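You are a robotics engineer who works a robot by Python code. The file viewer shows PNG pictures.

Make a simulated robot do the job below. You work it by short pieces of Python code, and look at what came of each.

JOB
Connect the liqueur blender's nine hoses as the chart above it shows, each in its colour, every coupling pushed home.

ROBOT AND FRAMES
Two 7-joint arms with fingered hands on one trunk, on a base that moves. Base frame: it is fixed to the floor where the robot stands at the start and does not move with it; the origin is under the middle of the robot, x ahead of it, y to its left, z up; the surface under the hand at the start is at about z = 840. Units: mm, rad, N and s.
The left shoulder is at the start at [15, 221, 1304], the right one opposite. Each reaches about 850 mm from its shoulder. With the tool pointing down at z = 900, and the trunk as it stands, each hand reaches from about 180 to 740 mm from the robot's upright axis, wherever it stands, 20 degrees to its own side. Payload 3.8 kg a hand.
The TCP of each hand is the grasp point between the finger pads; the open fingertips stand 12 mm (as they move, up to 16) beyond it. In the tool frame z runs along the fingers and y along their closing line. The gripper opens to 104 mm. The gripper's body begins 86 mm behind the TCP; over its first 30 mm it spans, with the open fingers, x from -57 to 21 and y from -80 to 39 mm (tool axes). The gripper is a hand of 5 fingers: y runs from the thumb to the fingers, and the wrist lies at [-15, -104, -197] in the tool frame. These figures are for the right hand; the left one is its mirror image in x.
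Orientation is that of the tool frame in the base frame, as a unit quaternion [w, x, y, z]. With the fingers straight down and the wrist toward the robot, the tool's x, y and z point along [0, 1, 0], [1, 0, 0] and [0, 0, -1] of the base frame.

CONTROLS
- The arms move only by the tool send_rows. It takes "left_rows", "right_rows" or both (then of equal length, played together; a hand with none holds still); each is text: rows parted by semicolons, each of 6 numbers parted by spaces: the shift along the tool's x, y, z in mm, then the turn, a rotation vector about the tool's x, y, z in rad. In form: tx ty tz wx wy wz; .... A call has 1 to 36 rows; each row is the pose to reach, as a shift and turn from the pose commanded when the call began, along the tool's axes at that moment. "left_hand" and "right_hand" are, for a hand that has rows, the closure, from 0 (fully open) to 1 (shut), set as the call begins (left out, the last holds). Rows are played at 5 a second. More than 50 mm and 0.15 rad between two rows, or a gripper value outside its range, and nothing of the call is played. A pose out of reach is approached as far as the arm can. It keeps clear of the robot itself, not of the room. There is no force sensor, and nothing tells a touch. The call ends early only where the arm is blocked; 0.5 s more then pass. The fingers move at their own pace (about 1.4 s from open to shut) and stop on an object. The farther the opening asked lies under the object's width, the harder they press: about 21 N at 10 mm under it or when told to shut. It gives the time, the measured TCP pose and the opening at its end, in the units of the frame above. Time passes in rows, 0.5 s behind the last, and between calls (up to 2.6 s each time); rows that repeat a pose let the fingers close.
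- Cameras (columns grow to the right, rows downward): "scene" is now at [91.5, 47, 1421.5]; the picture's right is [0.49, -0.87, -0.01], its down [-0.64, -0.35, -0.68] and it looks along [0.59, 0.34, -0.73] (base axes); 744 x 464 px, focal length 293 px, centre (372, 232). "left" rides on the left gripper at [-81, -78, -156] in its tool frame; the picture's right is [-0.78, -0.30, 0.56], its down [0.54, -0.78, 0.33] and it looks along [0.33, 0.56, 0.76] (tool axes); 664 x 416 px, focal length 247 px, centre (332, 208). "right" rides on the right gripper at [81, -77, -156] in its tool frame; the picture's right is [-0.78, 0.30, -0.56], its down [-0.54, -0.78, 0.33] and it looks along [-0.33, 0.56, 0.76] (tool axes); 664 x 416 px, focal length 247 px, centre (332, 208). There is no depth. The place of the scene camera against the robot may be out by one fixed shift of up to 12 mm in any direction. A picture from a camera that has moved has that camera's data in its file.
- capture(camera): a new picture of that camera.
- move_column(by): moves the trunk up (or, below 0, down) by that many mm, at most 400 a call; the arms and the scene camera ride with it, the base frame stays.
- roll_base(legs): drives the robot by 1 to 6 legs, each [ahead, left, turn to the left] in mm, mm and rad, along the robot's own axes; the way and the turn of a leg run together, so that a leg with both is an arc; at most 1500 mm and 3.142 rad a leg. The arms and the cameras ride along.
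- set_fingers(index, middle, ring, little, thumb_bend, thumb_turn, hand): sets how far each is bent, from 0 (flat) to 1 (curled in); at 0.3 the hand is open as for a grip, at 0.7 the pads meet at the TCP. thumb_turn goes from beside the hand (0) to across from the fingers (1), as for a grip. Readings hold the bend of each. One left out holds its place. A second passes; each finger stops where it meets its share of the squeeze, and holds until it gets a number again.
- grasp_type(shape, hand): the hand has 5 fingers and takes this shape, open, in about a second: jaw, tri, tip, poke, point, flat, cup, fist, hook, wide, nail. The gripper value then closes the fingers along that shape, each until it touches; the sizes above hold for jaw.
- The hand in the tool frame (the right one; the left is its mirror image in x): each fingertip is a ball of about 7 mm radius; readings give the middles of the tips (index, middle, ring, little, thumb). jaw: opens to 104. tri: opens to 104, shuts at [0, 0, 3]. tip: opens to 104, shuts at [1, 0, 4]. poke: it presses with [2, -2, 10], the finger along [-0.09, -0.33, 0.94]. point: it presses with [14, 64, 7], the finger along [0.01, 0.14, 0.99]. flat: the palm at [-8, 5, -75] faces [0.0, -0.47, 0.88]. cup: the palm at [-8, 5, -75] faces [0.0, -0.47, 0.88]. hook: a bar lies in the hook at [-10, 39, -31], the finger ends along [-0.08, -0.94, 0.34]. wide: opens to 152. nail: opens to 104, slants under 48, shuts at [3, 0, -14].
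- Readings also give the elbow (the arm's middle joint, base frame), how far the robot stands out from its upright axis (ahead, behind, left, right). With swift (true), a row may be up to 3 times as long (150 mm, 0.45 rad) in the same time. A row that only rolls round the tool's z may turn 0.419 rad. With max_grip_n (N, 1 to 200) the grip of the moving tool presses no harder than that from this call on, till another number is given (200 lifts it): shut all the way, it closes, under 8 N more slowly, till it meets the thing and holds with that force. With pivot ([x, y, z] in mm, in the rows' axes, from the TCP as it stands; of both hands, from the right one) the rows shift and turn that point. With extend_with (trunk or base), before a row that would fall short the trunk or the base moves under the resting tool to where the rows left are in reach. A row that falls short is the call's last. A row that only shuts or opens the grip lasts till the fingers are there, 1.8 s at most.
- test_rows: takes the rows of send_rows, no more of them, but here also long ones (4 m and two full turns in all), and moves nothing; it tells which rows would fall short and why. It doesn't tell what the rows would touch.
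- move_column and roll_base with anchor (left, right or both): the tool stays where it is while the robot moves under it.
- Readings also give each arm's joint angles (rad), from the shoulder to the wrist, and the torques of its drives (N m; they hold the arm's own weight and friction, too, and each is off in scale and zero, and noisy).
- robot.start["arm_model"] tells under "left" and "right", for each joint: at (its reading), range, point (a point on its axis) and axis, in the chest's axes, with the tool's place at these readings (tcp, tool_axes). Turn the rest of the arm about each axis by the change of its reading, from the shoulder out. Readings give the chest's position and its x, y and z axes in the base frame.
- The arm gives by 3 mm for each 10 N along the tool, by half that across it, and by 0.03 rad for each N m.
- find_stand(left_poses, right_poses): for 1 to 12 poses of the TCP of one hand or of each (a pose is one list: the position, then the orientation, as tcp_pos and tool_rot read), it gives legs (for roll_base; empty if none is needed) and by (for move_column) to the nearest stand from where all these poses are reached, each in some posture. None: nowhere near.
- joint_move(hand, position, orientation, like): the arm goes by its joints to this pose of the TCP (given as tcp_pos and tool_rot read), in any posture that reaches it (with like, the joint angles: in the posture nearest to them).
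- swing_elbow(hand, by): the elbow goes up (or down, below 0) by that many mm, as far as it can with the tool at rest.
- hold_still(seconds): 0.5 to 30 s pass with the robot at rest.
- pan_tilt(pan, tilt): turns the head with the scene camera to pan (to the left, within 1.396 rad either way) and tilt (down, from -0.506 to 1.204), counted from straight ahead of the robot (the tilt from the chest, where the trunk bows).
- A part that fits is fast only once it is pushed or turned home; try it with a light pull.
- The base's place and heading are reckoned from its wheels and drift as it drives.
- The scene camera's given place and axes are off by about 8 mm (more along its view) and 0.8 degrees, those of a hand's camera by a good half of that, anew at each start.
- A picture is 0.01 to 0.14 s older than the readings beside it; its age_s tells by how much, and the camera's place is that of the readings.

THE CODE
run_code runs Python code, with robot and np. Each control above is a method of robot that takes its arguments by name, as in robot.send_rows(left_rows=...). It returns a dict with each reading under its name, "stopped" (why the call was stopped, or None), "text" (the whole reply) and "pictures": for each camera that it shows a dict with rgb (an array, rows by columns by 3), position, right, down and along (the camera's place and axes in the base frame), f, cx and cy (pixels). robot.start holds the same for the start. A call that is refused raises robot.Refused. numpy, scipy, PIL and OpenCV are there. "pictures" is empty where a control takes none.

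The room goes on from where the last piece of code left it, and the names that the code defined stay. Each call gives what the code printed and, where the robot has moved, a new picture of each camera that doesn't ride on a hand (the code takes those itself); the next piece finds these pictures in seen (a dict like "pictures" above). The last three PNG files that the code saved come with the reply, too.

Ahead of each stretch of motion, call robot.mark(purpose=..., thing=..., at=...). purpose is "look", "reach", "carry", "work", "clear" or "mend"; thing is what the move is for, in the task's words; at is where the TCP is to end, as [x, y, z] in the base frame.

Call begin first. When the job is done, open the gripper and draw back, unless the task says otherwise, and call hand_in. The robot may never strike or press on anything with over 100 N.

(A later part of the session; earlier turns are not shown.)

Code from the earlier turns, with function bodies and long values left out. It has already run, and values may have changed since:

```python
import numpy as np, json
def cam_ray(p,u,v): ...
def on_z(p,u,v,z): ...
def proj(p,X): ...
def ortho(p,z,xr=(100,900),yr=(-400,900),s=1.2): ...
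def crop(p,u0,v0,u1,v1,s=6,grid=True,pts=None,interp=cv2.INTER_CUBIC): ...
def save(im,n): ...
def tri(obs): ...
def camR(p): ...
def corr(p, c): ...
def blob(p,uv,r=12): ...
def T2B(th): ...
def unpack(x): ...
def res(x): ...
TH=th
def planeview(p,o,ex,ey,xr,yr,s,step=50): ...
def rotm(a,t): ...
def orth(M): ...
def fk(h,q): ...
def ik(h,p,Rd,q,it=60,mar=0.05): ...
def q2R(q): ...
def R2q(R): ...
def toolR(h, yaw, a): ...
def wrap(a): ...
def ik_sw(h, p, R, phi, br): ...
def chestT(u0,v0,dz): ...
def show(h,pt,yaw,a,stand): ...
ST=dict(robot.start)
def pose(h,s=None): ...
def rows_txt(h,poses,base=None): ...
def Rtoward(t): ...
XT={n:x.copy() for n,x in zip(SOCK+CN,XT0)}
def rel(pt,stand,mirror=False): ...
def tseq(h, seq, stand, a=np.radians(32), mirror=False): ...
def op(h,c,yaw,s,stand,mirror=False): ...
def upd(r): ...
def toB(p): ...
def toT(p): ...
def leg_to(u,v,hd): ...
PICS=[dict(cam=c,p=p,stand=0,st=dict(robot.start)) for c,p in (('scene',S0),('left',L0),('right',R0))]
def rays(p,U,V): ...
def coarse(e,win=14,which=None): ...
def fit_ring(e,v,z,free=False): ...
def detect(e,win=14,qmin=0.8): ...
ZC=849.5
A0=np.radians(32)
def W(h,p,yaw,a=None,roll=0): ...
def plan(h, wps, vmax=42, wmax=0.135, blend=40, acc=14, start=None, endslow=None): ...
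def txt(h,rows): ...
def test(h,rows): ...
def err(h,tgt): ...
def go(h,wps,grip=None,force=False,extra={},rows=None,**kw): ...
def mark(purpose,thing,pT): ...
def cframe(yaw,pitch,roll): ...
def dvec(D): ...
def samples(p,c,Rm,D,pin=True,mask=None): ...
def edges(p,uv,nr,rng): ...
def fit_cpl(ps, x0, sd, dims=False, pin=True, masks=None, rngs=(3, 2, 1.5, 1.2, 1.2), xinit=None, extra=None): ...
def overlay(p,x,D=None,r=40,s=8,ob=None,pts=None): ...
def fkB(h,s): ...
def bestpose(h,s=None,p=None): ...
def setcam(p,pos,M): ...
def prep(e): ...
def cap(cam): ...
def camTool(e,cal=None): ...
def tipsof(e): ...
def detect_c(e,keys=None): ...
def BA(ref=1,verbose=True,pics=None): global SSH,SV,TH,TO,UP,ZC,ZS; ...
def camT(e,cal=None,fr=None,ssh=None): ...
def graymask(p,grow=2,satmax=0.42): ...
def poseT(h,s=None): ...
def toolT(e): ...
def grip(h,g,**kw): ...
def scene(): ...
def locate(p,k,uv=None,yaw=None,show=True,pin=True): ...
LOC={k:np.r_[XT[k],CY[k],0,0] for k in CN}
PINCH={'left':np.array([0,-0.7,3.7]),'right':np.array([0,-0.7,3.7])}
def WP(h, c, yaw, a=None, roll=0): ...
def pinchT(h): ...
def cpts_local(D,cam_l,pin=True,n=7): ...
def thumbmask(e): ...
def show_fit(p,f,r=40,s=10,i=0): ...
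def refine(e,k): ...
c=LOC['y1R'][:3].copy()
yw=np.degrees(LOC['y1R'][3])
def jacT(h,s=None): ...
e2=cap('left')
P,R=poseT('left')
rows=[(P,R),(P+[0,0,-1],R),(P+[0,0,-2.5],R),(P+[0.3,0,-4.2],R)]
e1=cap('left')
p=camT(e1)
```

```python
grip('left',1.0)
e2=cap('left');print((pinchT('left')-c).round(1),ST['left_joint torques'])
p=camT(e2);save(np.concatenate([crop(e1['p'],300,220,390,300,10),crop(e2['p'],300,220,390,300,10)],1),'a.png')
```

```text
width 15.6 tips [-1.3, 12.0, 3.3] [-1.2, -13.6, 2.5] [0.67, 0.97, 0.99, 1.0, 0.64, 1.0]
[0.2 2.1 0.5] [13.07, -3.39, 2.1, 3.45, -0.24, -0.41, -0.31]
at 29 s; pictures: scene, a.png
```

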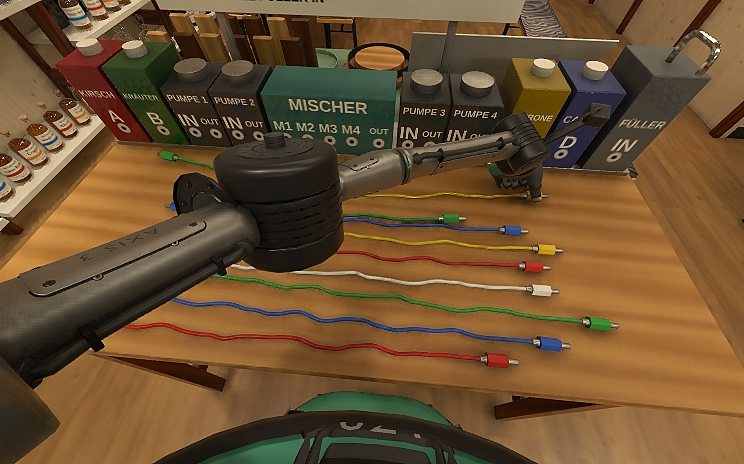

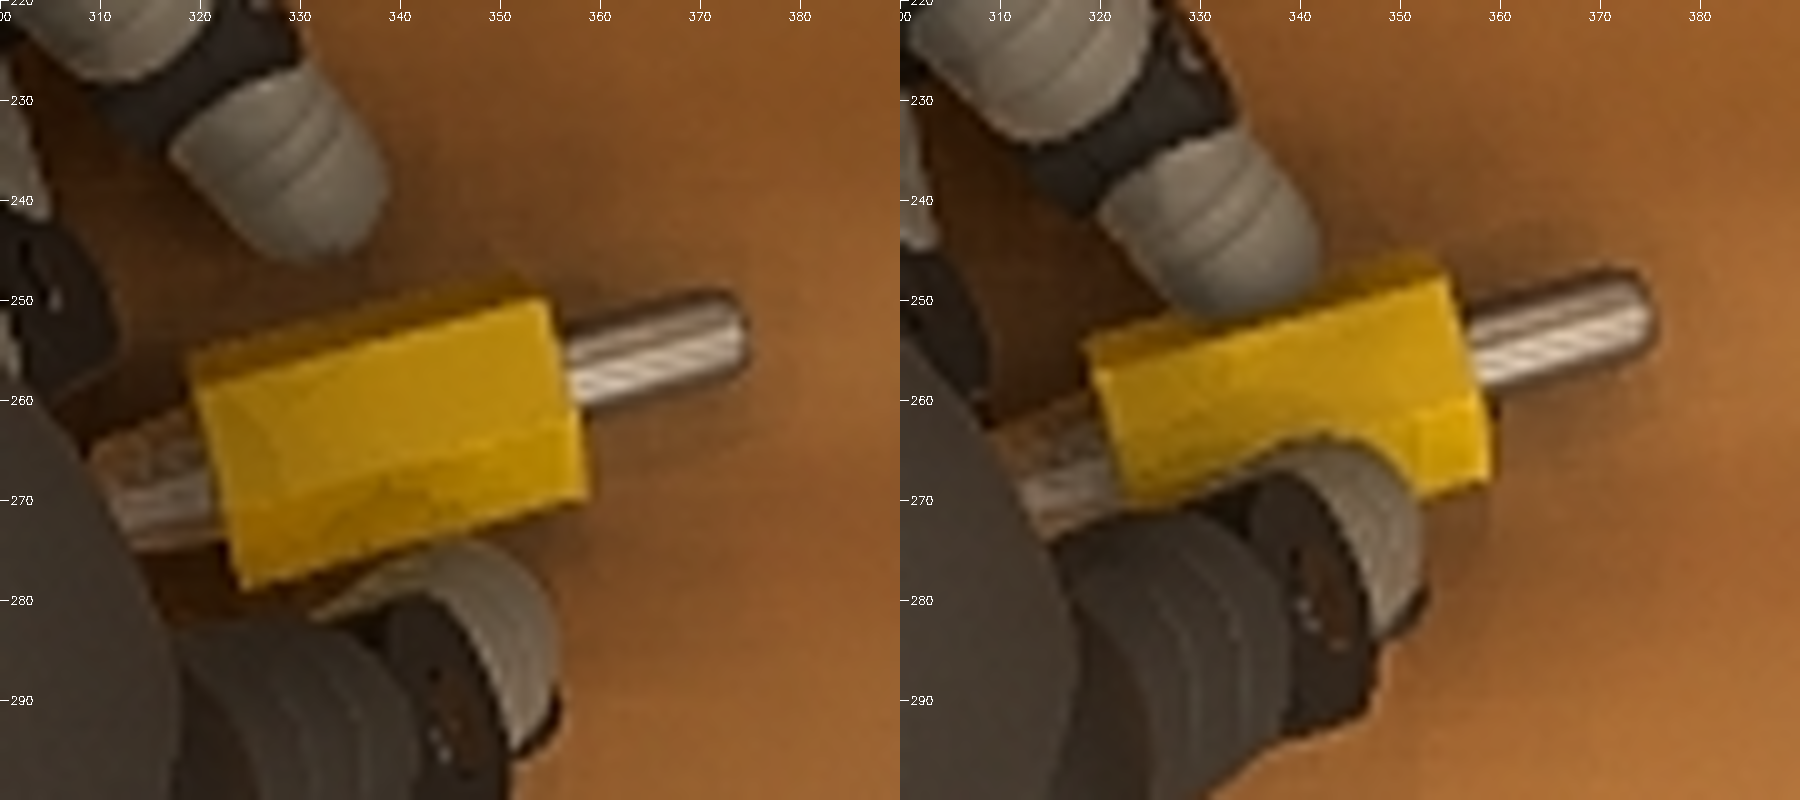

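```python
mark('carry','yellow hose to M2',XT['M2']-[16,0,0])
P,R=poseT('left')
go('left',[(P+[0,0,26],R)],vmax=8,acc=4)
e3=cap('left');print((pinchT('left')-c).round(1),ST['left_joint torques'],ST['left_fingertips'][0],ST['left_fingertips'][4],ST['clock'])
save(np.concatenate([crop(e2['p'],300,220,390,300,10),crop(e3['p'],300,220,390,300,10)],1),'a.png')
```

```text
left 5 rows; err [ 1.3 -0.7 -2.4] [0.2  0.25 0.03] width 10.9 q [ 1.3  -0.34 -1.52  0.71  0.9  -0.83  1.54] elbow [ 365.  123. 1109.]
[ 1.1  0.5 24. ] [18.94, -3.84, 4.32, 3.12, -0.53, 0.58, -0.16] [-0.6, 10.5, 3.5] [0.3, -11.0, 1.8] 31.1
at 31 s; pictures: scene, a.png
```

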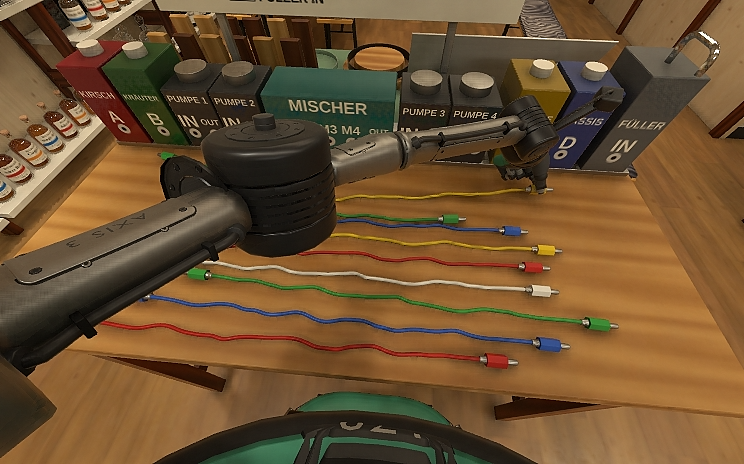

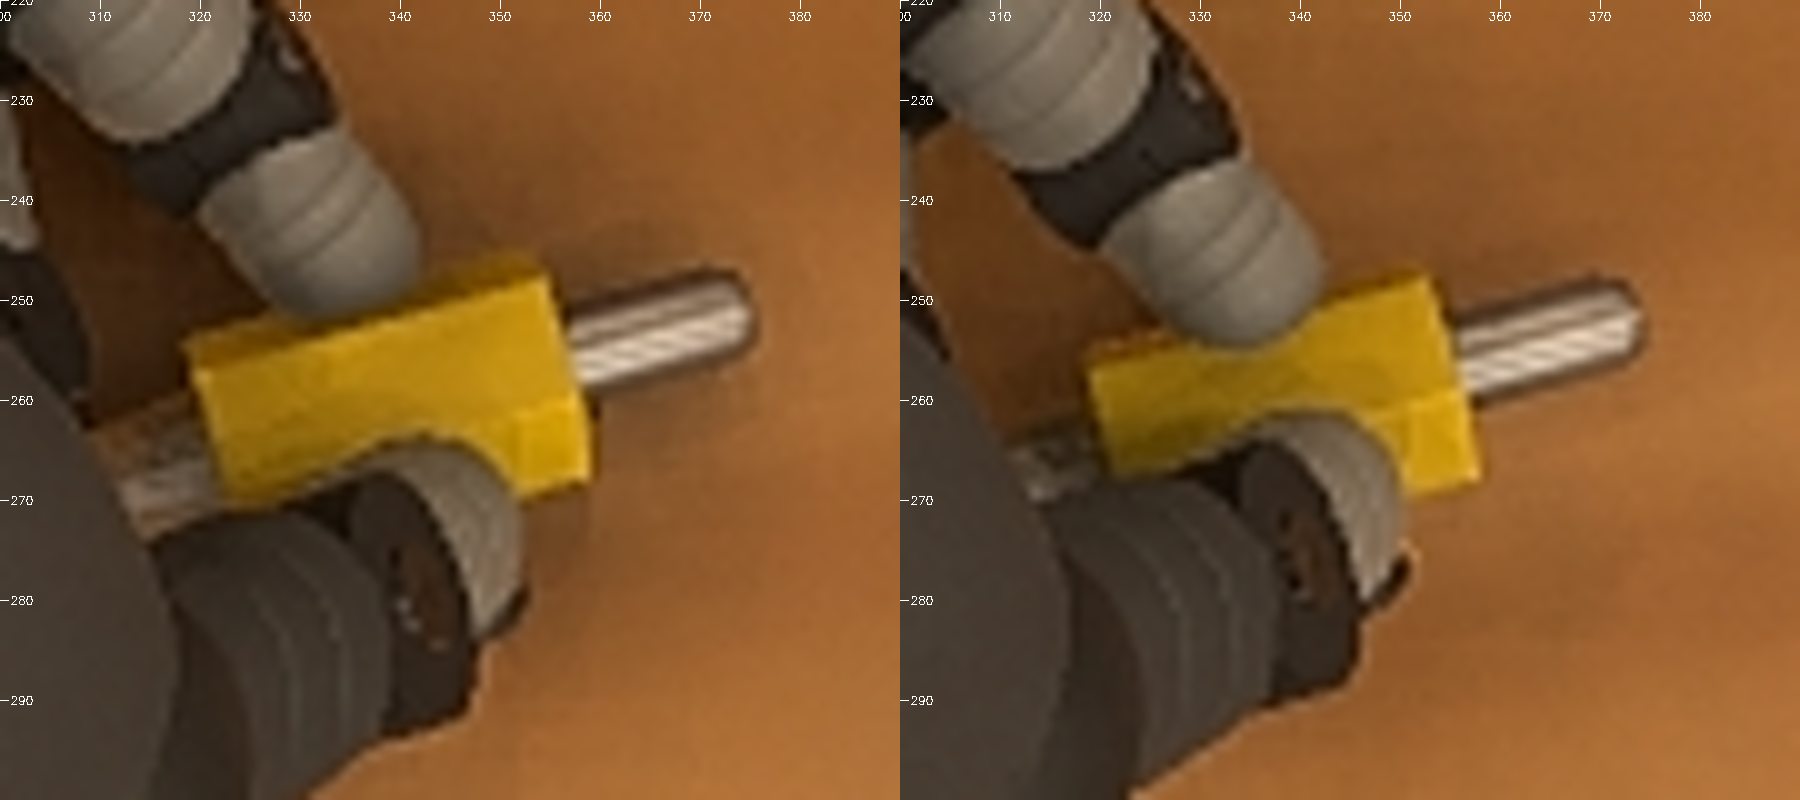

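```python
r=robot.capture(camera='left');print(r['text'][:600],r['taken'])
save(np.concatenate([crop(e3['p'],300,220,390,300,10),crop(r['pictures']['left'],300,220,390,300,10)],1),'a.png')
def inhand(e,x0=None,sd=None,xinit=None,rngs=(3,2,1.2,1,1)):
    # pose of the held coupling in a level frame at the pinch: x along the nominal pin, z up at roll 0
    h=e['cam'];Rn=toolR(h,0,A0);q=camTool(e);p=setcam(q,Rn@(q['position']-PINCH[h]),Rn@camR(q));p['rgb']=e['p']['rgb'];best=None
    for r0 in (0,.35,.7) if xinit is None else (xinit[5],):
        xx=np.array([0,0,0,0,0,r0]) if x0 is None else np.r_[x0[:5],r0]
        f=fit_cpl([p],xx,np.array([4,1.5,3,.2,.15,1]) if sd is None else sd,masks=[thumbmask(e)],rngs=rngs,xinit=xinit)
        f['score']=f['cost']/f['n']
        if best is None or f['score']<best['score']:best=f
    best['p']=p;x=best['x'];print('in hand',x[:3].round(1),'yaw pitch roll',np.degrees(x[3:]).round(1),'rms',round(best['rms'],2),best['n'],'sd',np.sqrt(np.diag(best['cov']))[:3].round(1),np.degrees(np.sqrt(np.diag(best['cov']))[3:]).round(1))
    return best
ims=[]
for x in (PICS[12],e1,e2,e3):
    f=inhand(x);ims.append(show_fit(f['p'],f,36,6))
save(np.concatenate(ims,1),'b.png')
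```

```text
taken 
in hand [ 1.4 -0.6 -0.4] yaw pitch roll [-2.3 -0.5 39.7] rms 0.28 55 sd [0.2 0.4 0.9] [0.5 1.  1.9]
in hand [-0.1 -1.2 -1. ] yaw pitch roll [-2.4 -2.4 18.6] rms 0.29 77 sd [0.1 0.3 0.7] [0.4 0.8 0.6]
in hand [ 0.6 -1.2 -1.2] yaw pitch roll [-1.  -1.8  3.5] rms 0.36 49 sd [0.2 0.4 0.9] [0.5 0.9 0.8]
in hand [ 0.1 -1.3 -2.2] yaw pitch roll [-0.9 -2.5  5.1] rms 0.39 46 sd [0.2 0.4 1. ] [0.5 1.  1.1]
at 31 s; pictures: a.png, b.png
```

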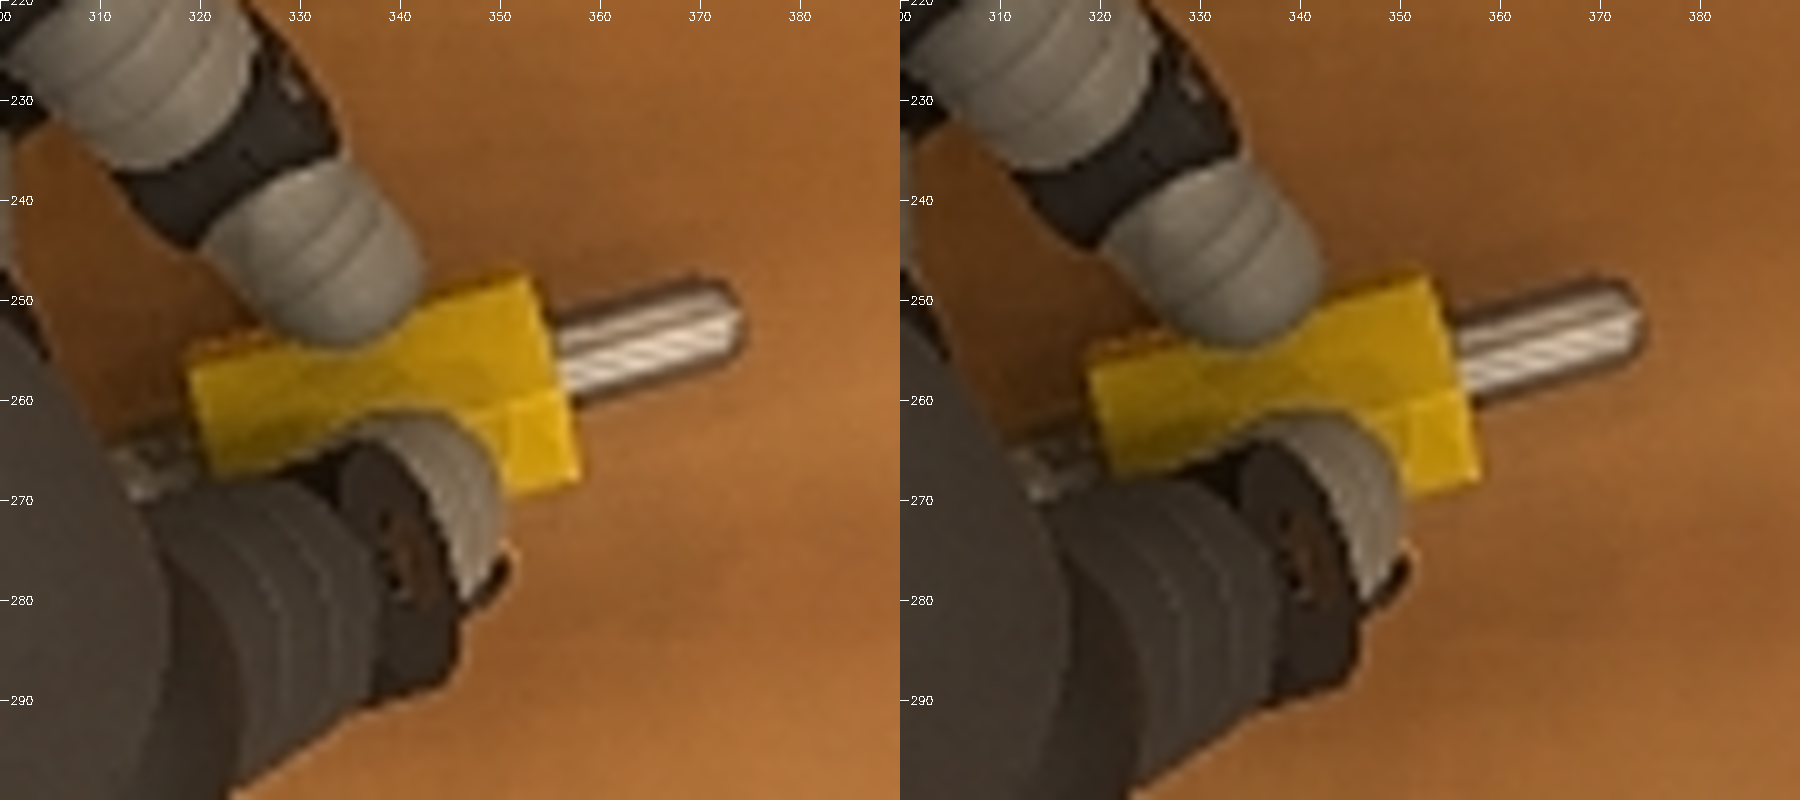

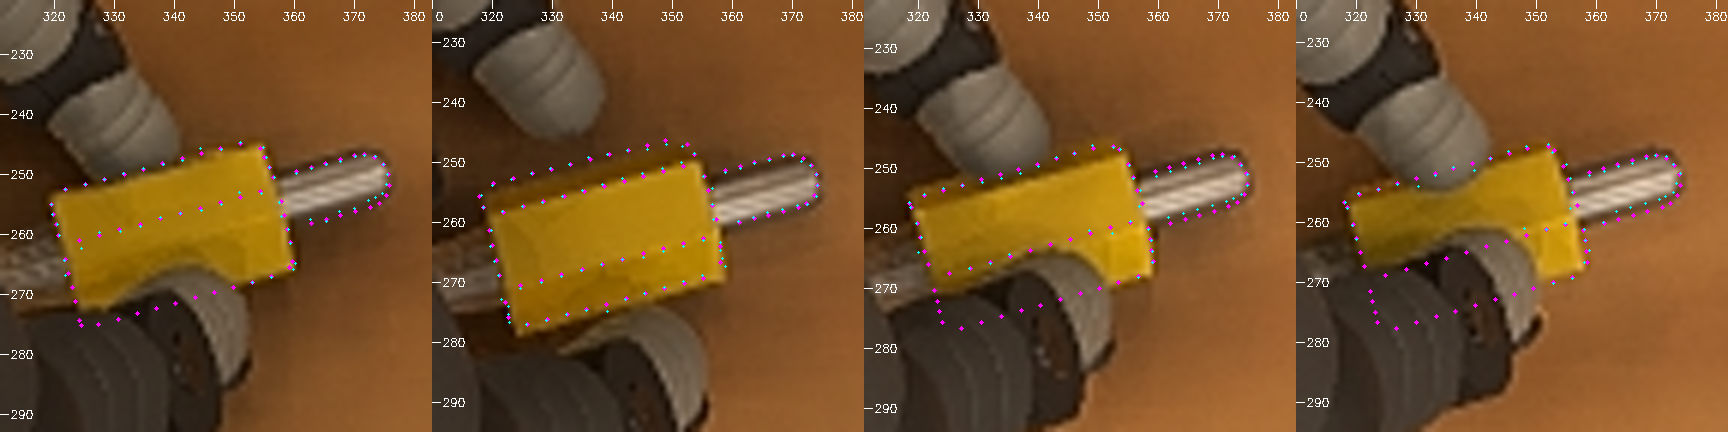

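```python
def simhex(s,phi,R=8.7,r=5.2,c=4.0,T=8,dt=.01,rec=False):
    y=-s;th=np.radians(phi);out=[]
    for it in range(int(T/dt)):
        an=th+np.arange(7)*np.pi/3;V=np.stack([R*np.cos(an),y+R*np.sin(an)],1);cs=[]
        for sg in(1,-1):
            best=None
            for v in V[:6]:
                if abs(v[1])<r:
                    x=sg*v[0]+np.sqrt(r*r-v[1]**2)
                    if best is None or x>best[0]:best=(x,v)
            for a,b in zip(V[:-1],V[1:]):
                t=(b-a)/R;n=np.array([t[1],-t[0]])
                if sg*n[0]>1e-3:
                    x=(r+n@a)/n[0];p=np.array([x,0])-r*n
                    if 0<=(p-a)@t<=R and (best is None or sg*x>best[0]):best=(sg*x,p)
            if best is None:return 'out',it*dt
            cs.append((best[1],(np.array([sg*best[0],0])-best[1])/r,best[0]))
        d=cs[0][0]-cs[1][0];d/=np.linalg.norm(d);v=[]
        for (p,n,_),sg in zip(cs,(1,-1)):
            t=np.array([-n[1],n[0]]);f=-sg*d;ft=f@t
            if abs(ft)>.72:return ('out down' if y<0 else 'out up'),round(it*dt,1)
            v.append(-c*ft*t[1])
        w=(v[0]-v[1])/(cs[0][0][0]-cs[1][0][0]);th+=w*dt;y+=(v[0]-w*cs[0][0][0])*dt
        if it%50==0:out.append((round(y,1),round(np.degrees(th)),round(cs[0][2]+cs[1][2],1)))
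    return out if rec else ('held',round(y,1),round(np.degrees(th)))
for phi in (0,4,8,12,16,20):
    print(phi,[(s,simhex(s,phi)) for s in (-1,0,.5,1,1.5,2,2.5,3,3.5,4)])
print(simhex(1.7,12,rec=True))
```

```text
0 [(-1, ('out up', 6.3)), (0, ('held', np.float64(0.0), 0)), (0.5, ('out down', 7.2)), (1, ('out down', 6.3)), (1.5, ('out down', 5.7)), (2, ('out down', 5.3)), (2.5, ('out down', 5.0)), (3, ('out down', 4.7)), (3.5, ('out down', 4.4)), (4, ('out down', 4.2))]
4 [(-1, ('held', np.float64(3.2), 30)), (0, ('held', np.float64(-0.0), 30)), (0.5, ('held', np.float64(-1.0), 30)), (1, ('held', np.float64(-3.2), 30)), (1.5, ('out down', 6.1)), (2, ('out down', 5.5)), (2.5, ('out down', 5.1)), (3, ('out down', 4.7)), (3.5, ('out down', 4.4)), (4, ('out down', 4.1))]
8 [(-1, ('held', np.float64(1.4), 30)), (0, ('held', np.float64(-0.0), 30)), (0.5, ('held', np.float64(-0.6), 30)), (1, ('held', np.float64(-1.4), 30)), (1.5, ('held', np.float64(-2.7), 30)), (2, ('out down', 6.0)), (2.5, ('out down', 5.3)), (3, ('out down', 4.8)), (3.5, ('out down', 4.5)), (4, ('out down', 4.2))]
12 [(-1, ('held', np.float64(1.1), 30)), (0, ('held', np.float64(-0.0), 30)), (0.5, ('held', np.float64(-0.5), 30)), (1, ('held', np.float64(-1.1), 30)), (1.5, ('held', np.float64(-1.8), 30)), (2, ('held', np.float64(-2.8), 30)), (2.5, ('out down', 2.3)), (3, ('out down', 5.1)), (3.5, ('out down', 4.6)), (4, ('out down', 4.3))]
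16 [(-1, ('held', np.float64(1.0), 30)), (0, ('held', np.float64(-0.0), 30)), (0.5, ('held', np.float64(-0.5), 30)), (1, ('held', np.float64(-1.0), 30)), (1.5, ('held', np.float64(-1.6), 30)), (2, ('held', np.float64(-2.1), 30)), (2.5, ('held', np.float64(-3.0), 30)), (3, ('out down', 2.4)), (3.5, ('out down', 1.5)), (4, ('out down', 1.0))]
20 [(-1, ('held', np.float64(1.0), 30)), (0, ('held', np.float64(-0.0), 30)), (0.5, ('held', np.float64(-0.5), 30)), (1, ('held', np.float64(-1.0), 30)), (1.5, ('held', np.float64(-1.5), 30)), (2, ('held', np.float64(-2.0), 30)), (2.5, ('held', np.float64(-2.6), 30)), (3, ('held', np.float64(-3.3), 30)), (3.5, ('out down', 2.4)), (4, ('out down', 1.5))]
[(np.float64(-1.7), 12, np.float64(26.5)), (np.float64(-1.9), 16, np.float64(26.2)), (np.float64(-2.0), 20, np.float64(25.9)), (np.float64(-2.1), 23, np.float64(25.7)), (np.float64(-2.1), 26, np.float64(25.5)), (np.float64(-2.1), 27, np.float64(25.5)), (np.float64(-2.1), 28, np.float64(25.5)), (np.float64(-2.1), 29, np.float64(25.5)), (np.float64(-2.1), 29, np.float64(25.5)), (np.float64(-2.1), 30, np.float64(25.5)), (np.float64(-2.1), 30, np.float64(25.5)), (np.float64(-2.1), 30, np.float64(25.5)), (np.float64(-2.1), 30, np.float64(25.5)), (np.float64(-2.1), 30, np.float64(25.5)), (np.float64(-2.1), 30, np.float64(25.5)), (np.float64(-2.1), 30, np.float64(25.5))]
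at 31 s; pictures: none, as the robot has not moved
```

```python
mark('mend','yellow hose coupling',c)
P,R=poseT('left');pc=pinchT('left')
go('left',None,rows=[(P+[0,0,-7],R),(P+[0,0,-15],R),(P+[-0.5,0,-20],R)])
e=cap('left');print((pinchT('left')-c).round(1),ST['left_joint torques'])
save(crop(e['p'],300,220,390,300,10),'a.png')
```

```text
left 3 rows; err [-1.3 -0.1  2.5] [-0.06 -0.01  0.02] width 10.7 q [ 1.27 -0.35 -1.52  0.67  0.88 -0.79  1.53] elbow [ 359.  123. 1102.]
[-0.7  0.1  6.1] [16.46, -2.88, 3.36, 3.75, -0.57, 0.11, -0.19]
at 32 s; pictures: scene, a.png
```

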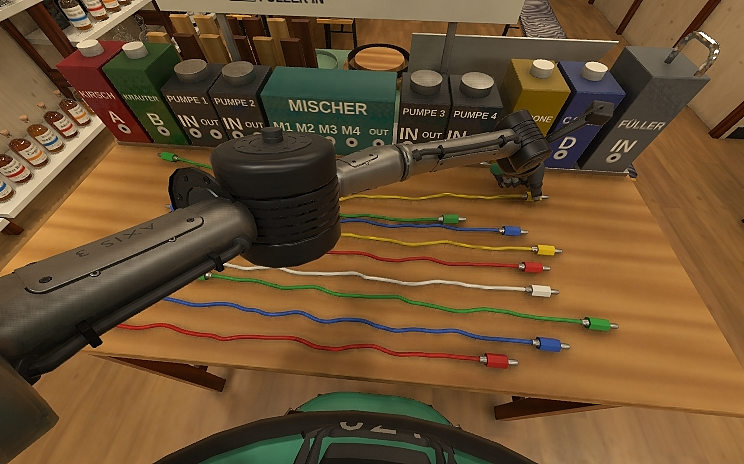

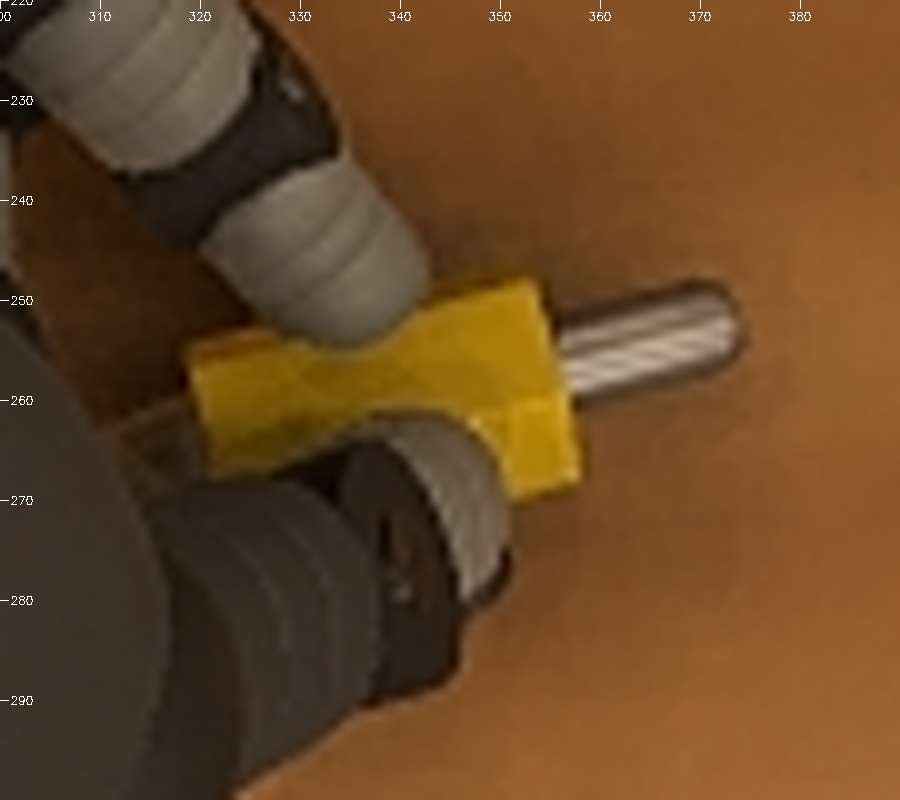

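```python
for x in PICS[9:]:
    if x['cam']=='left':
        s=x['st'];print(s['clock'],s['left_width'],s['left_bend'],s['left_fingertips'],s['left_joint torques'][4:])
```

```text
9.1 43.3 [0.54, 0.93, 0.95, 0.96, 0.54, 1.0] [[0.0, 27.0, 3.3], [8.3, -4.2, -47.3], [24.7, -6.9, -55.2], [37.5, -8.6, -61.9], [0.3, -29.6, 3.2]] [-0.86, 0.63, -0.08]
12.4 32.1 [0.56, 0.93, 0.95, 0.96, 0.58, 1.0] [[-1.1, 23.4, 4.2], [8.3, -4.2, -47.3], [24.7, -6.9, -55.2], [36.5, -8.3, -61.8], [0.2, -26.3, 4.4]] [-0.91, 0.52, -0.1]
13.9 32.1 [0.56, 0.93, 0.95, 0.96, 0.58, 1.0] [[-1.1, 23.4, 4.2], [8.3, -4.2, -47.3], [24.7, -6.9, -55.2], [36.5, -8.3, -61.8], [0.2, -26.3, 4.4]] [-0.73, 0.46, -0.19]
15.4 15.1 [0.65, 0.97, 0.99, 1.0, 0.64, 1.0] [[-1.2, 12.9, 3.7], [8.2, -3.0, -53.3], [24.8, -6.9, -60.7], [35.6, -7.5, -67.1], [0.5, -13.8, 3.0]] [-0.69, 0.36, -0.2]
19.5 0.0 [0.71, 1.0, 1.0, 1.0, 0.7, 1.0] [[-2.4, 4.0, 3.1], [7.4, -2.0, -59.4], [25.4, -4.3, -64.8], [36.4, -4.5, -70.2], [1.4, -4.1, 1.9]] [-1.17, -0.23, -0.15]
23.0 31.6 [0.57, 0.93, 0.95, 0.96, 0.58, 1.0] [[0.1, 23.3, 3.9], [9.8, -3.6, -47.3], [25.1, -6.3, -56.2], [35.5, -7.7, -62.4], [-0.4, -24.4, 3.0]] [-0.76, 0.63, -0.11]
24.0 31.9 [0.58, 0.93, 0.95, 0.96, 0.58, 1.0] [[-0.1, 22.6, 4.1], [9.8, -3.6, -47.3], [25.1, -6.3, -56.2], [35.5, -7.7, -62.4], [-0.4, -24.4, 3.0]] [-0.4, 0.34, -0.16]
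25.4 13.3 [0.66, 0.95, 0.97, 0.98, 0.65, 1.0] [[-0.4, 11.8, 3.2], [8.9, -2.8, -50.0], [25.4, -7.1, -58.6], [36.0, -8.0, -64.0], [0.2, -11.4, 2.2]] [-0.39, 0.24, -0.24]
27.4 29.0 [0.61, 0.93, 0.95, 0.96, 0.59, 1.0] [[-1.2, 19.1, 2.8], [9.2, -3.3, -47.2], [24.9, -7.9, -55.6], [36.1, -7.7, -61.6], [0.0, -22.2, 2.3]] [-0.21, -0.7, -0.31]
29.0 15.6 [0.67, 0.97, 0.99, 1.0, 0.64, 1.0] [[-1.3, 12.0, 3.3], [8.4, -4.3, -54.4], [25.1, -7.2, -61.9], [36.3, -7.9, -67.4], [-1.2, -13.6, 2.5]] [-0.24, -0.41, -0.31]
31.1 10.9 [0.69, 1.0, 1.0, 1.0, 0.67, 1.0] [[-0.6, 10.5, 3.5], [7.2, -1.9, -59.4], [25.1, -4.9, -66.2], [37.1, -4.5, -70.4], [0.3, -11.0, 1.8]] [-0.53, 0.58, -0.16]
32.2 10.7 [0.69, 1.0, 1.0, 1.0, 0.67, 1.0] [[-0.6, 10.5, 3.5], [7.2, -1.9, -59.4], [25.1, -4.9, -66.2], [37.1, -4.5, -70.4], [-0.7, -10.6, 1.9]] [-0.57, 0.11, -0.19]
at 32 s; pictures: none, as the robot has not moved
```

```python
pc=pinchT('left');c2=np.r_[pc[:2],ZC]
rows=[WP('left',pc,yw,roll=12),WP('left',pc,yw,roll=10),WP('left',pc+[0,0,-1.5],yw,roll=8),WP('left',pc+[0,0,-4],yw,roll=6),WP('left',c2+[0,0,-1.8],yw,roll=6)]
go('left',None,rows=rows,grip=0.74)
e1=cap('left');print((pinchT('left')-c).round(1),ST['left_joint torques'],ST['left_fingertips'])
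grip('left',1.0);e2=cap('left');print((pinchT('left')-c).round(1),ST['left_joint torques'])
upd(robot.hold_still(seconds=1.5));e3=cap('left');print((pinchT('left')-c).round(1),ST['left_joint torques'],ST['left_width'],ST['left_bend'],ST['left_fingertips'])
save(np.concatenate([crop(x['p'],305,225,385,295,8) for x in(e1,e2,e3)],1),'a.png')
```

```text
left 5 rows; err [-0.2  0.7  2.3] [-0.01 -0.4   0.03] width 28.6 q [ 1.26 -0.32 -1.6   0.76  0.71 -0.77  1.68] elbow [ 364.  127. 1096.]
[-1.   0.3  0.8] [12.77, -1.79, 2.17, 2.78, -0.21, -0.53, -0.27] [[-0.7, 19.3, 4.9], [8.1, -3.0, -50.7], [24.9, -5.5, -58.8], [36.9, -7.6, -63.5], [-0.1, -22.2, 3.1]]
width 11.2 tips [-2.2, 13.8, 4.1] [-1.0, -13.0, 3.2] [0.65, 0.97, 0.99, 1.0, 0.65, 1.0]
[-0.3  1.1  1.1] [12.68, -3.32, 2.74, 3.51, -0.02, -0.2, -0.42]
[-0.2  0.7  1.3] [11.8, -3.29, 2.46, 3.09, -0.07, -0.25, -0.36] 11.2 [0.65, 1.0, 1.0, 1.0, 0.65, 1.0] [[-0.8, 12.4, 3.9], [8.3, -2.1, -59.5], [25.3, -4.4, -66.2], [36.7, -6.1, -70.4], [-1.0, -13.0, 3.2]]
at 37 s; pictures: scene, a.png
```

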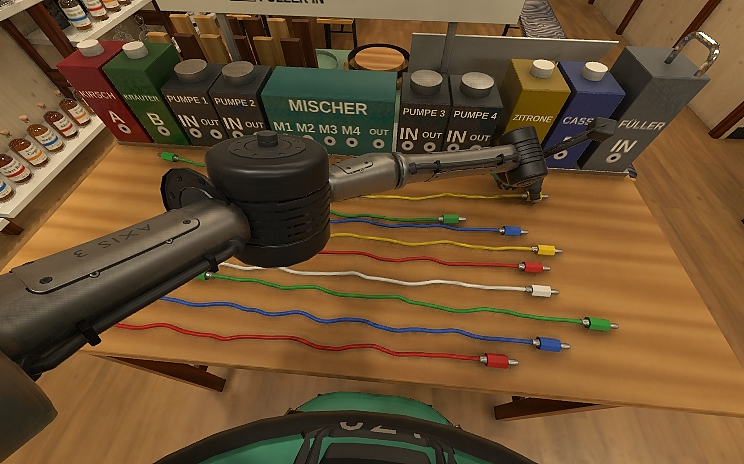

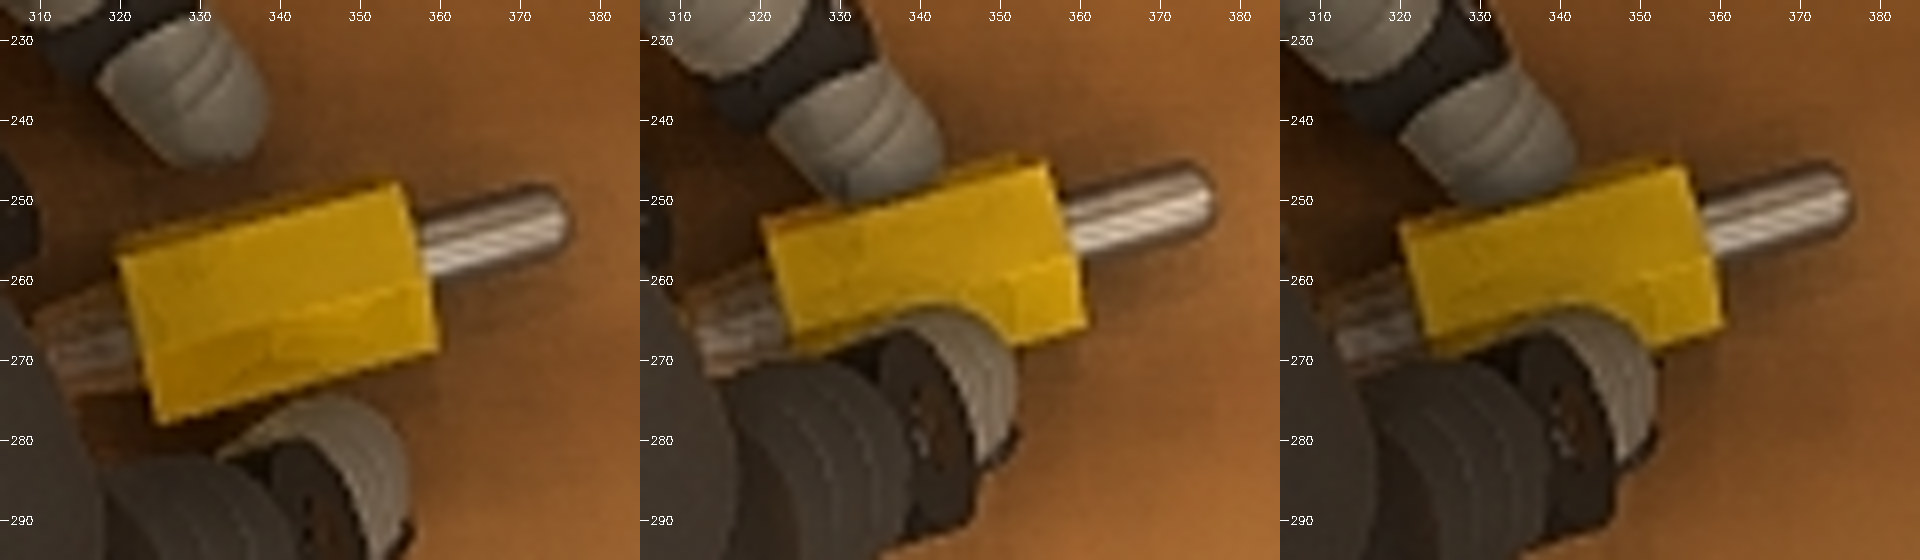

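```python
mark('carry','yellow hose to M2',XT['M2']-[16,0,0])
P,R=poseT('left')
go('left',[(P+[0,0,18],R)],vmax=5,acc=3)
e4=cap('left');print((pinchT('left')-c).round(1),ST['left_joint torques'],ST['left_fingertips'][0],ST['left_fingertips'][4],ST['left_bend'])
save(np.concatenate([crop(x['p'],305,225,385,295,10) for x in(e3,e4)],1),'a.png')
```

```text
left 5 rows; err [ 0.2 -0.6 -5.1] [0.19 0.27 0.03] width 8.7 q [ 1.28 -0.31 -1.57  0.8   0.73 -0.81  1.68] elbow [ 366.  133. 1100.]
[-0.7  0.  14.1] [18.0, -3.71, 3.92, 3.31, -0.72, 0.48, -0.17] [-2.0, 4.6, 2.8] [-0.5, -6.1, 0.6] [0.71, 1.0, 1.0, 1.0, 0.67, 1.0]
at 38 s; pictures: scene, a.png
```

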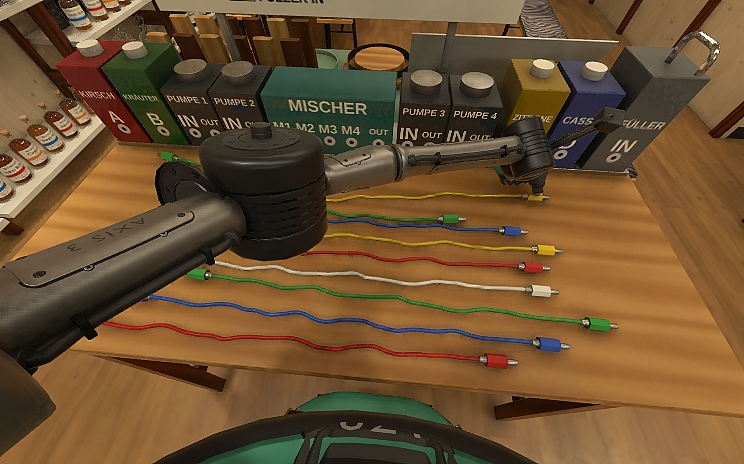

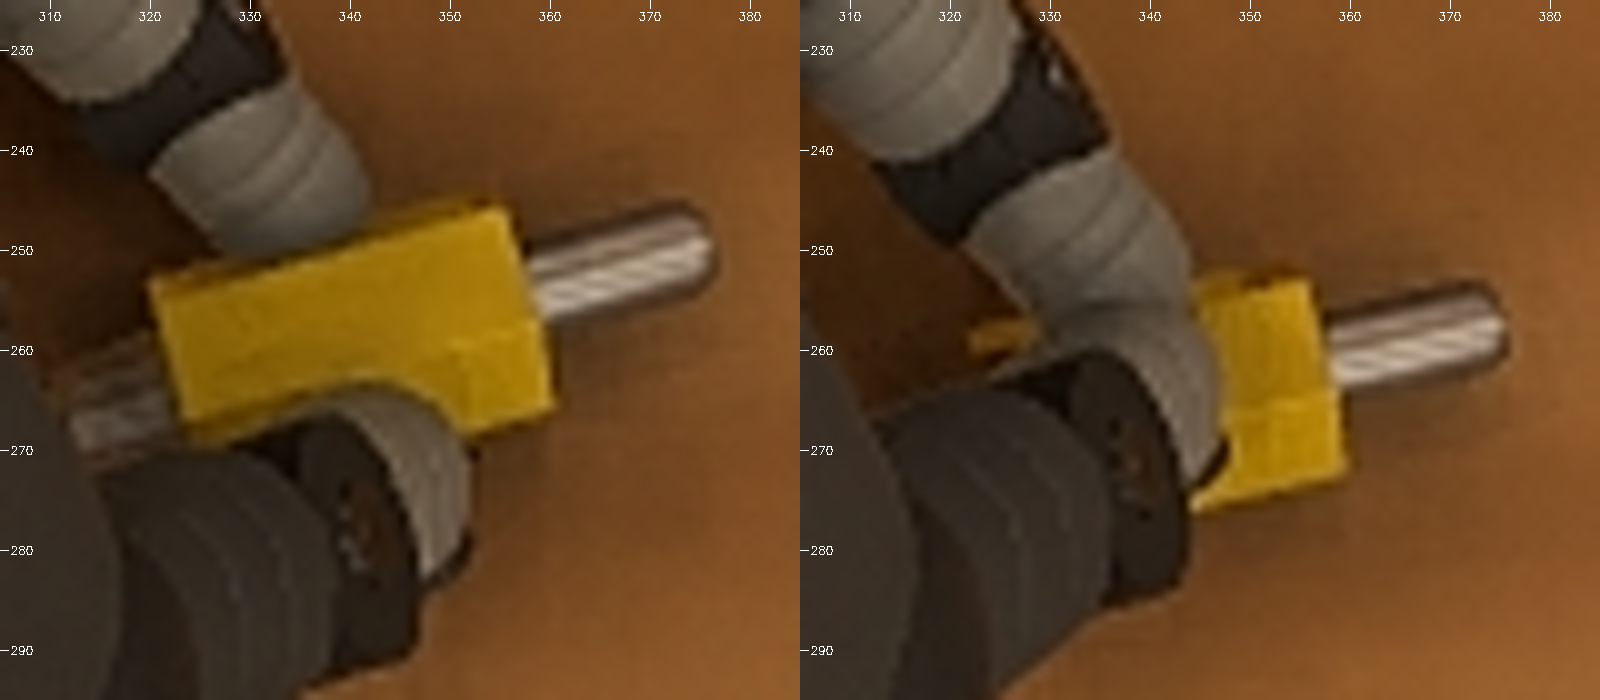

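```python
mark('mend','yellow hose coupling',c)
P,R=poseT('left');pc=pinchT('left')
go('left',[WP('left',pc+[0,0,16],yw,roll=0)],vmax=12,acc=8);print(ST['left_fingertips'],ST['left_bend'])
r=upd(robot.grasp_type(shape='nail',hand='left'));print({k:ST['left_'+k] for k in('width','shape','bend','fingertips')})
grip('left',0.72);print({k:ST['left_'+k] for k in('width','shape','bend','fingertips')})
e=cap('left');es=cap('scene')
save(crop(e['p'],240,170,400,340,8),'a.png');save(crop(es['p'],480,140,580,220,10),'b.png')
```

```text
left 3 rows; err [ 0.2  0.2 -0. ] [0.22 0.01 0.16] width 0.1 q [ 1.3  -0.26 -1.61  0.92  0.58 -0.84  1.8 ] elbow [ 372.  142. 1103.]
[[-1.9, 3.3, 4.0], [8.7, -3.2, -52.6], [25.0, -7.2, -62.4], [36.0, -7.9, -67.5], [2.8, -5.3, 2.4]] [0.7, 0.97, 0.99, 1.0, 0.7, 1.0]
{'width': 91.0, 'shape': 'nail', 'bend': [0.33, 0.94, 0.97, 0.98, 0.35, 0.98], 'fingertips': [[0.0, 55.0, 3.2], [8.8, -4.2, -48.7], [23.9, -7.5, -58.2], [36.0, -8.1, -65.1], [0.1, -55.9, 2.8]]}
width 28.1 tips [-2.1, 20.0, -13.7] [-2.9, -20.4, -15.5] [0.71, 0.93, 0.95, 0.97, 0.5, 1.0]
{'width': 28.1, 'shape': 'nail', 'bend': [0.71, 0.93, 0.95, 0.97, 0.5, 1.0], 'fingertips': [[-2.1, 20.0, -13.7], [7.9, -3.0, -47.2], [24.2, -6.9, -55.6], [37.5, -7.4, -62.0], [-2.9, -20.4, -15.5]]}
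at 42 s; pictures: scene, a.png, b.png
```

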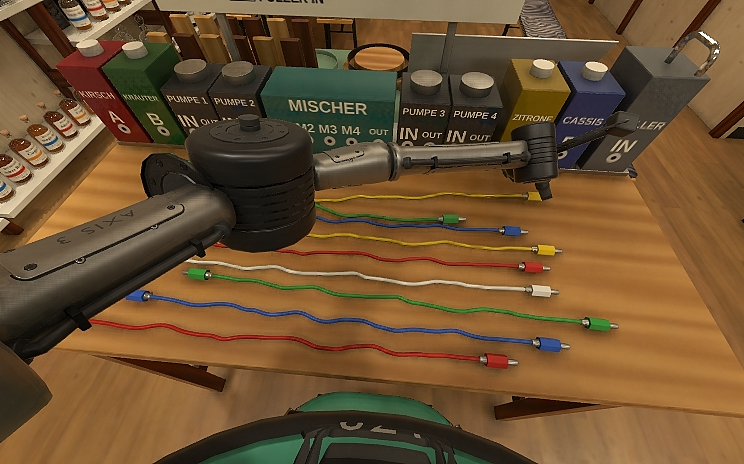

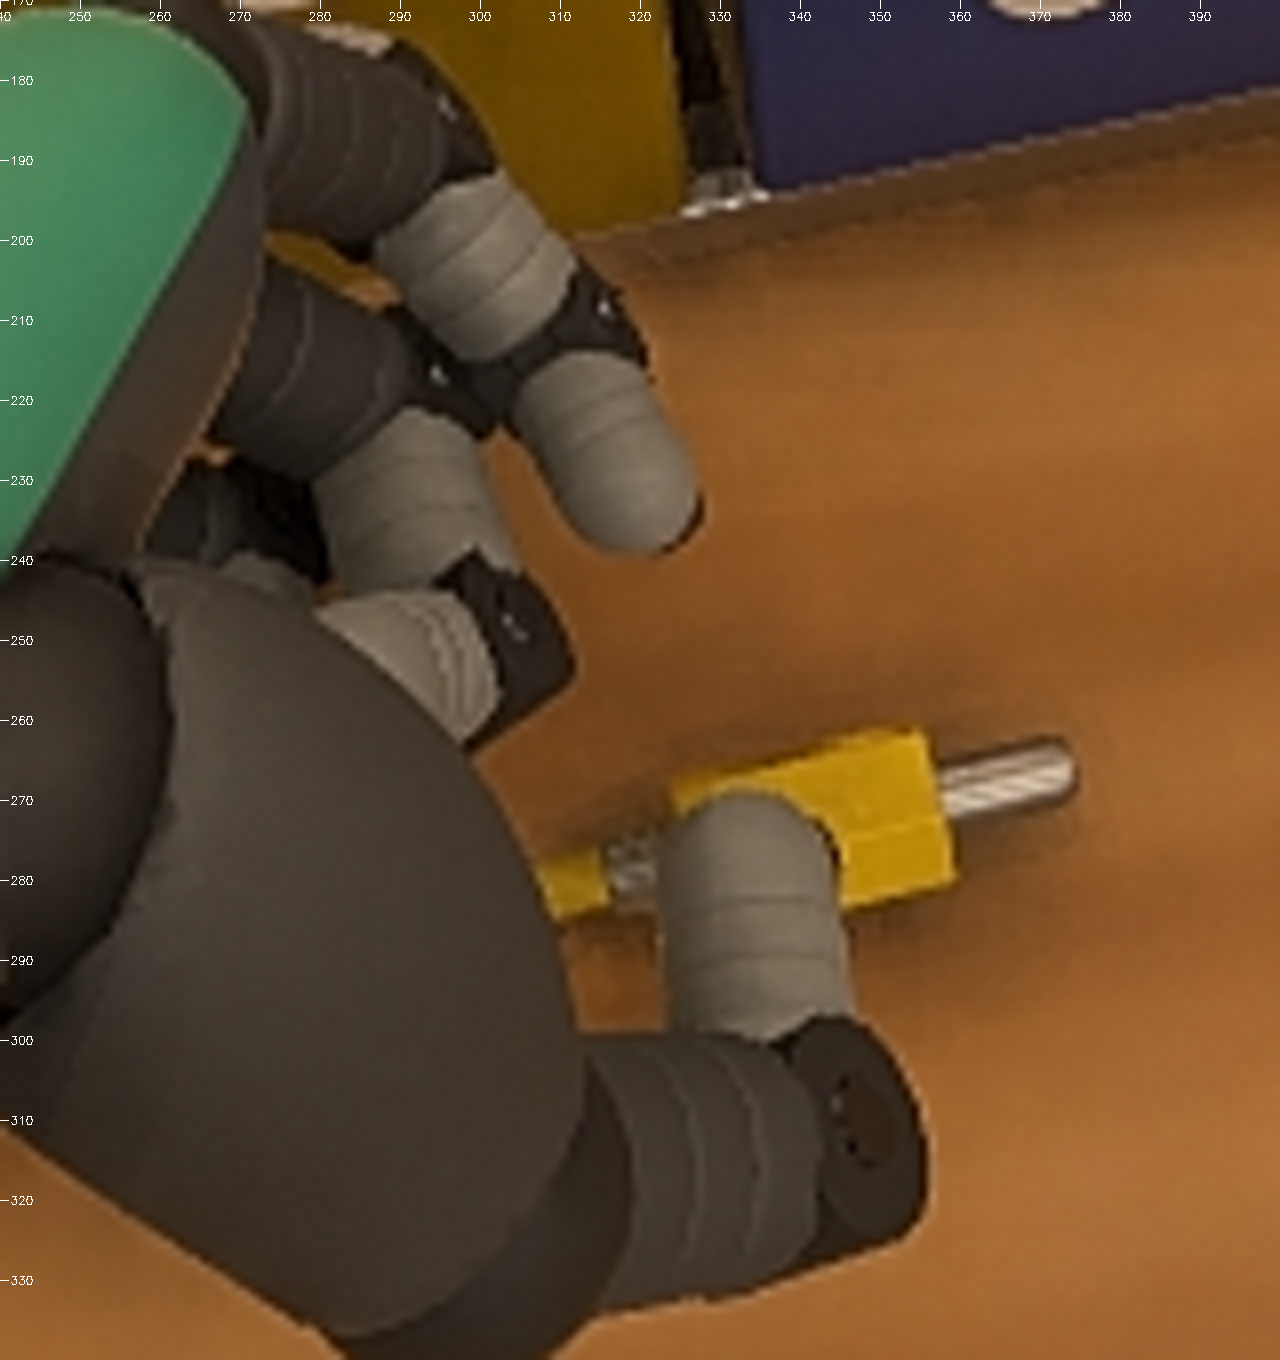

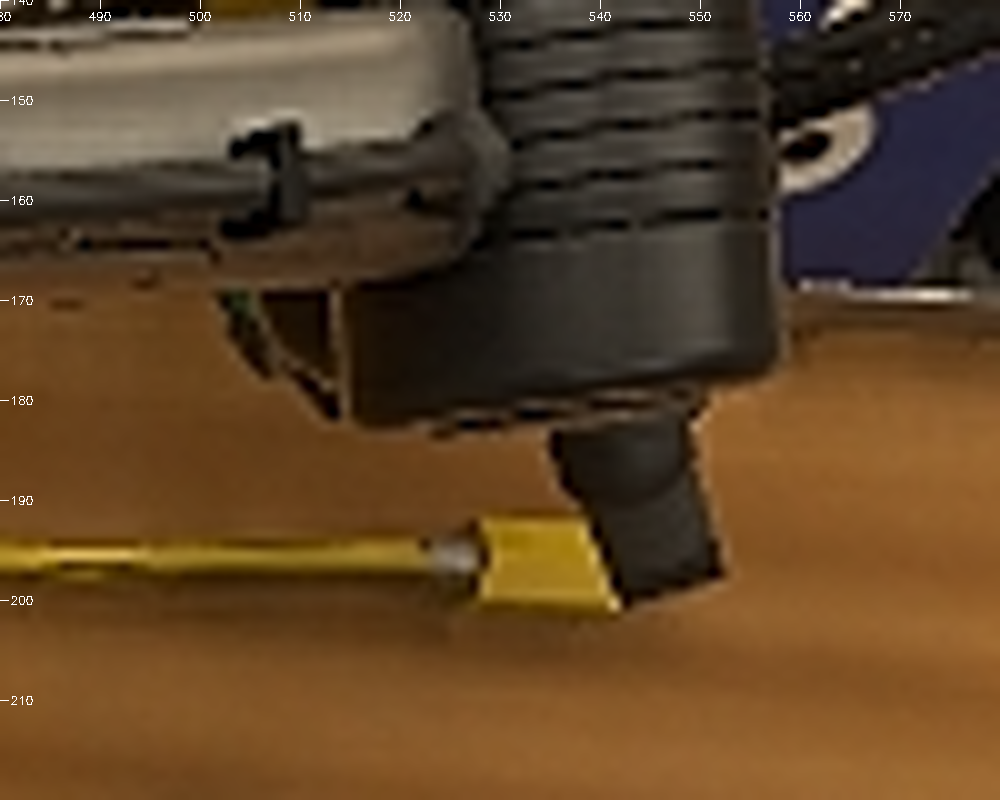

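```python
detect(e,6,.75);BA(verbose=0);p=camT(e)
f=fit_cpl([p],np.r_[c,np.radians(-89),0,0],np.array([4,4,.01,.15,.005,.02]),masks=[thumbmask(e)],rngs=(4,3,2,1.2,1));print(f['x'][:3].round(1),np.degrees(f['x'][3]),f['rms']);LOC['y1R']=f['x'].copy()
save(show_fit(p,f,40,10),'a.png')
PINCH={'left':np.array([-2.5,-0.2,-14.6]),'right':np.array([2.5,-0.2,-14.6])}
c=LOC['y1R'][:3].copy();yw=np.degrees(LOC['y1R'][3]);print(pinchT('left')-c)
for a in (20,15,12,10,5):
    print(a,test('left',plan('left',[WP('left',c+[0,0,25],yw,a),WP('left',c+[0,0,-3],yw,a)])))
```

```text
[ 621.6 -261.7  849. ] -90.32122836931433 0.33649325429976357
[ 0.8377092   9.43512903 47.24478828]
20 (False, 'left hand would fall short: row 4, 5 (row 4: joint 2 at its end (1 is at the shoulder); short by 21.0 mm and 0.035 rad; the last pose is in reach with the trunk moved by -100.0 mm; with extend_with the robot looks for a place from which the rows are in reach)')
15 (False, 'left hand would fall short: row 4, 5, 6 (row 4: joint 2 at its end (1 is at the shoulder); short by 11.0 mm and 0.087 rad; the last pose is in reach with the trunk moved by -150.0 mm; with extend_with the robot looks for a place from which the rows are in reach)')
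12 (False, 'left hand would fall short: row 4, 5, 6 (row 4: joint 2 at its end (1 is at the shoulder); short by 11.0 mm and 0.122 rad; no clear posture reaches the last pose from here; it does with the base 100.0 mm ahead and 0.0 to the left; with extend_with the robot looks for a place from which the rows are in reach)')
10 (False, 'left hand would fall short: row 4, 5, 6, 7 (row 4: joint 2 at its end (1 is at the shoulder); short by 5.0 mm and 0.087 rad; no clear posture reaches the last pose from here; it does with the base 0.0 mm ahead and -100.0 to the left; with extend_with the robot looks for a place from which the rows are in reach)')
5 (False, 'left hand would fall short: row 4, 5, 6, 7 (row 4: joint 2 at its end (1 is at the shoulder); short by 7.0 mm and 0.14 rad; no clear posture reaches the last pose from here; it does with the base 0.0 mm ahead and -100.0 to the left; with extend_with the robot looks for a place from which the rows are in reach)')
at 42 s; pictures: scene, a.png
```

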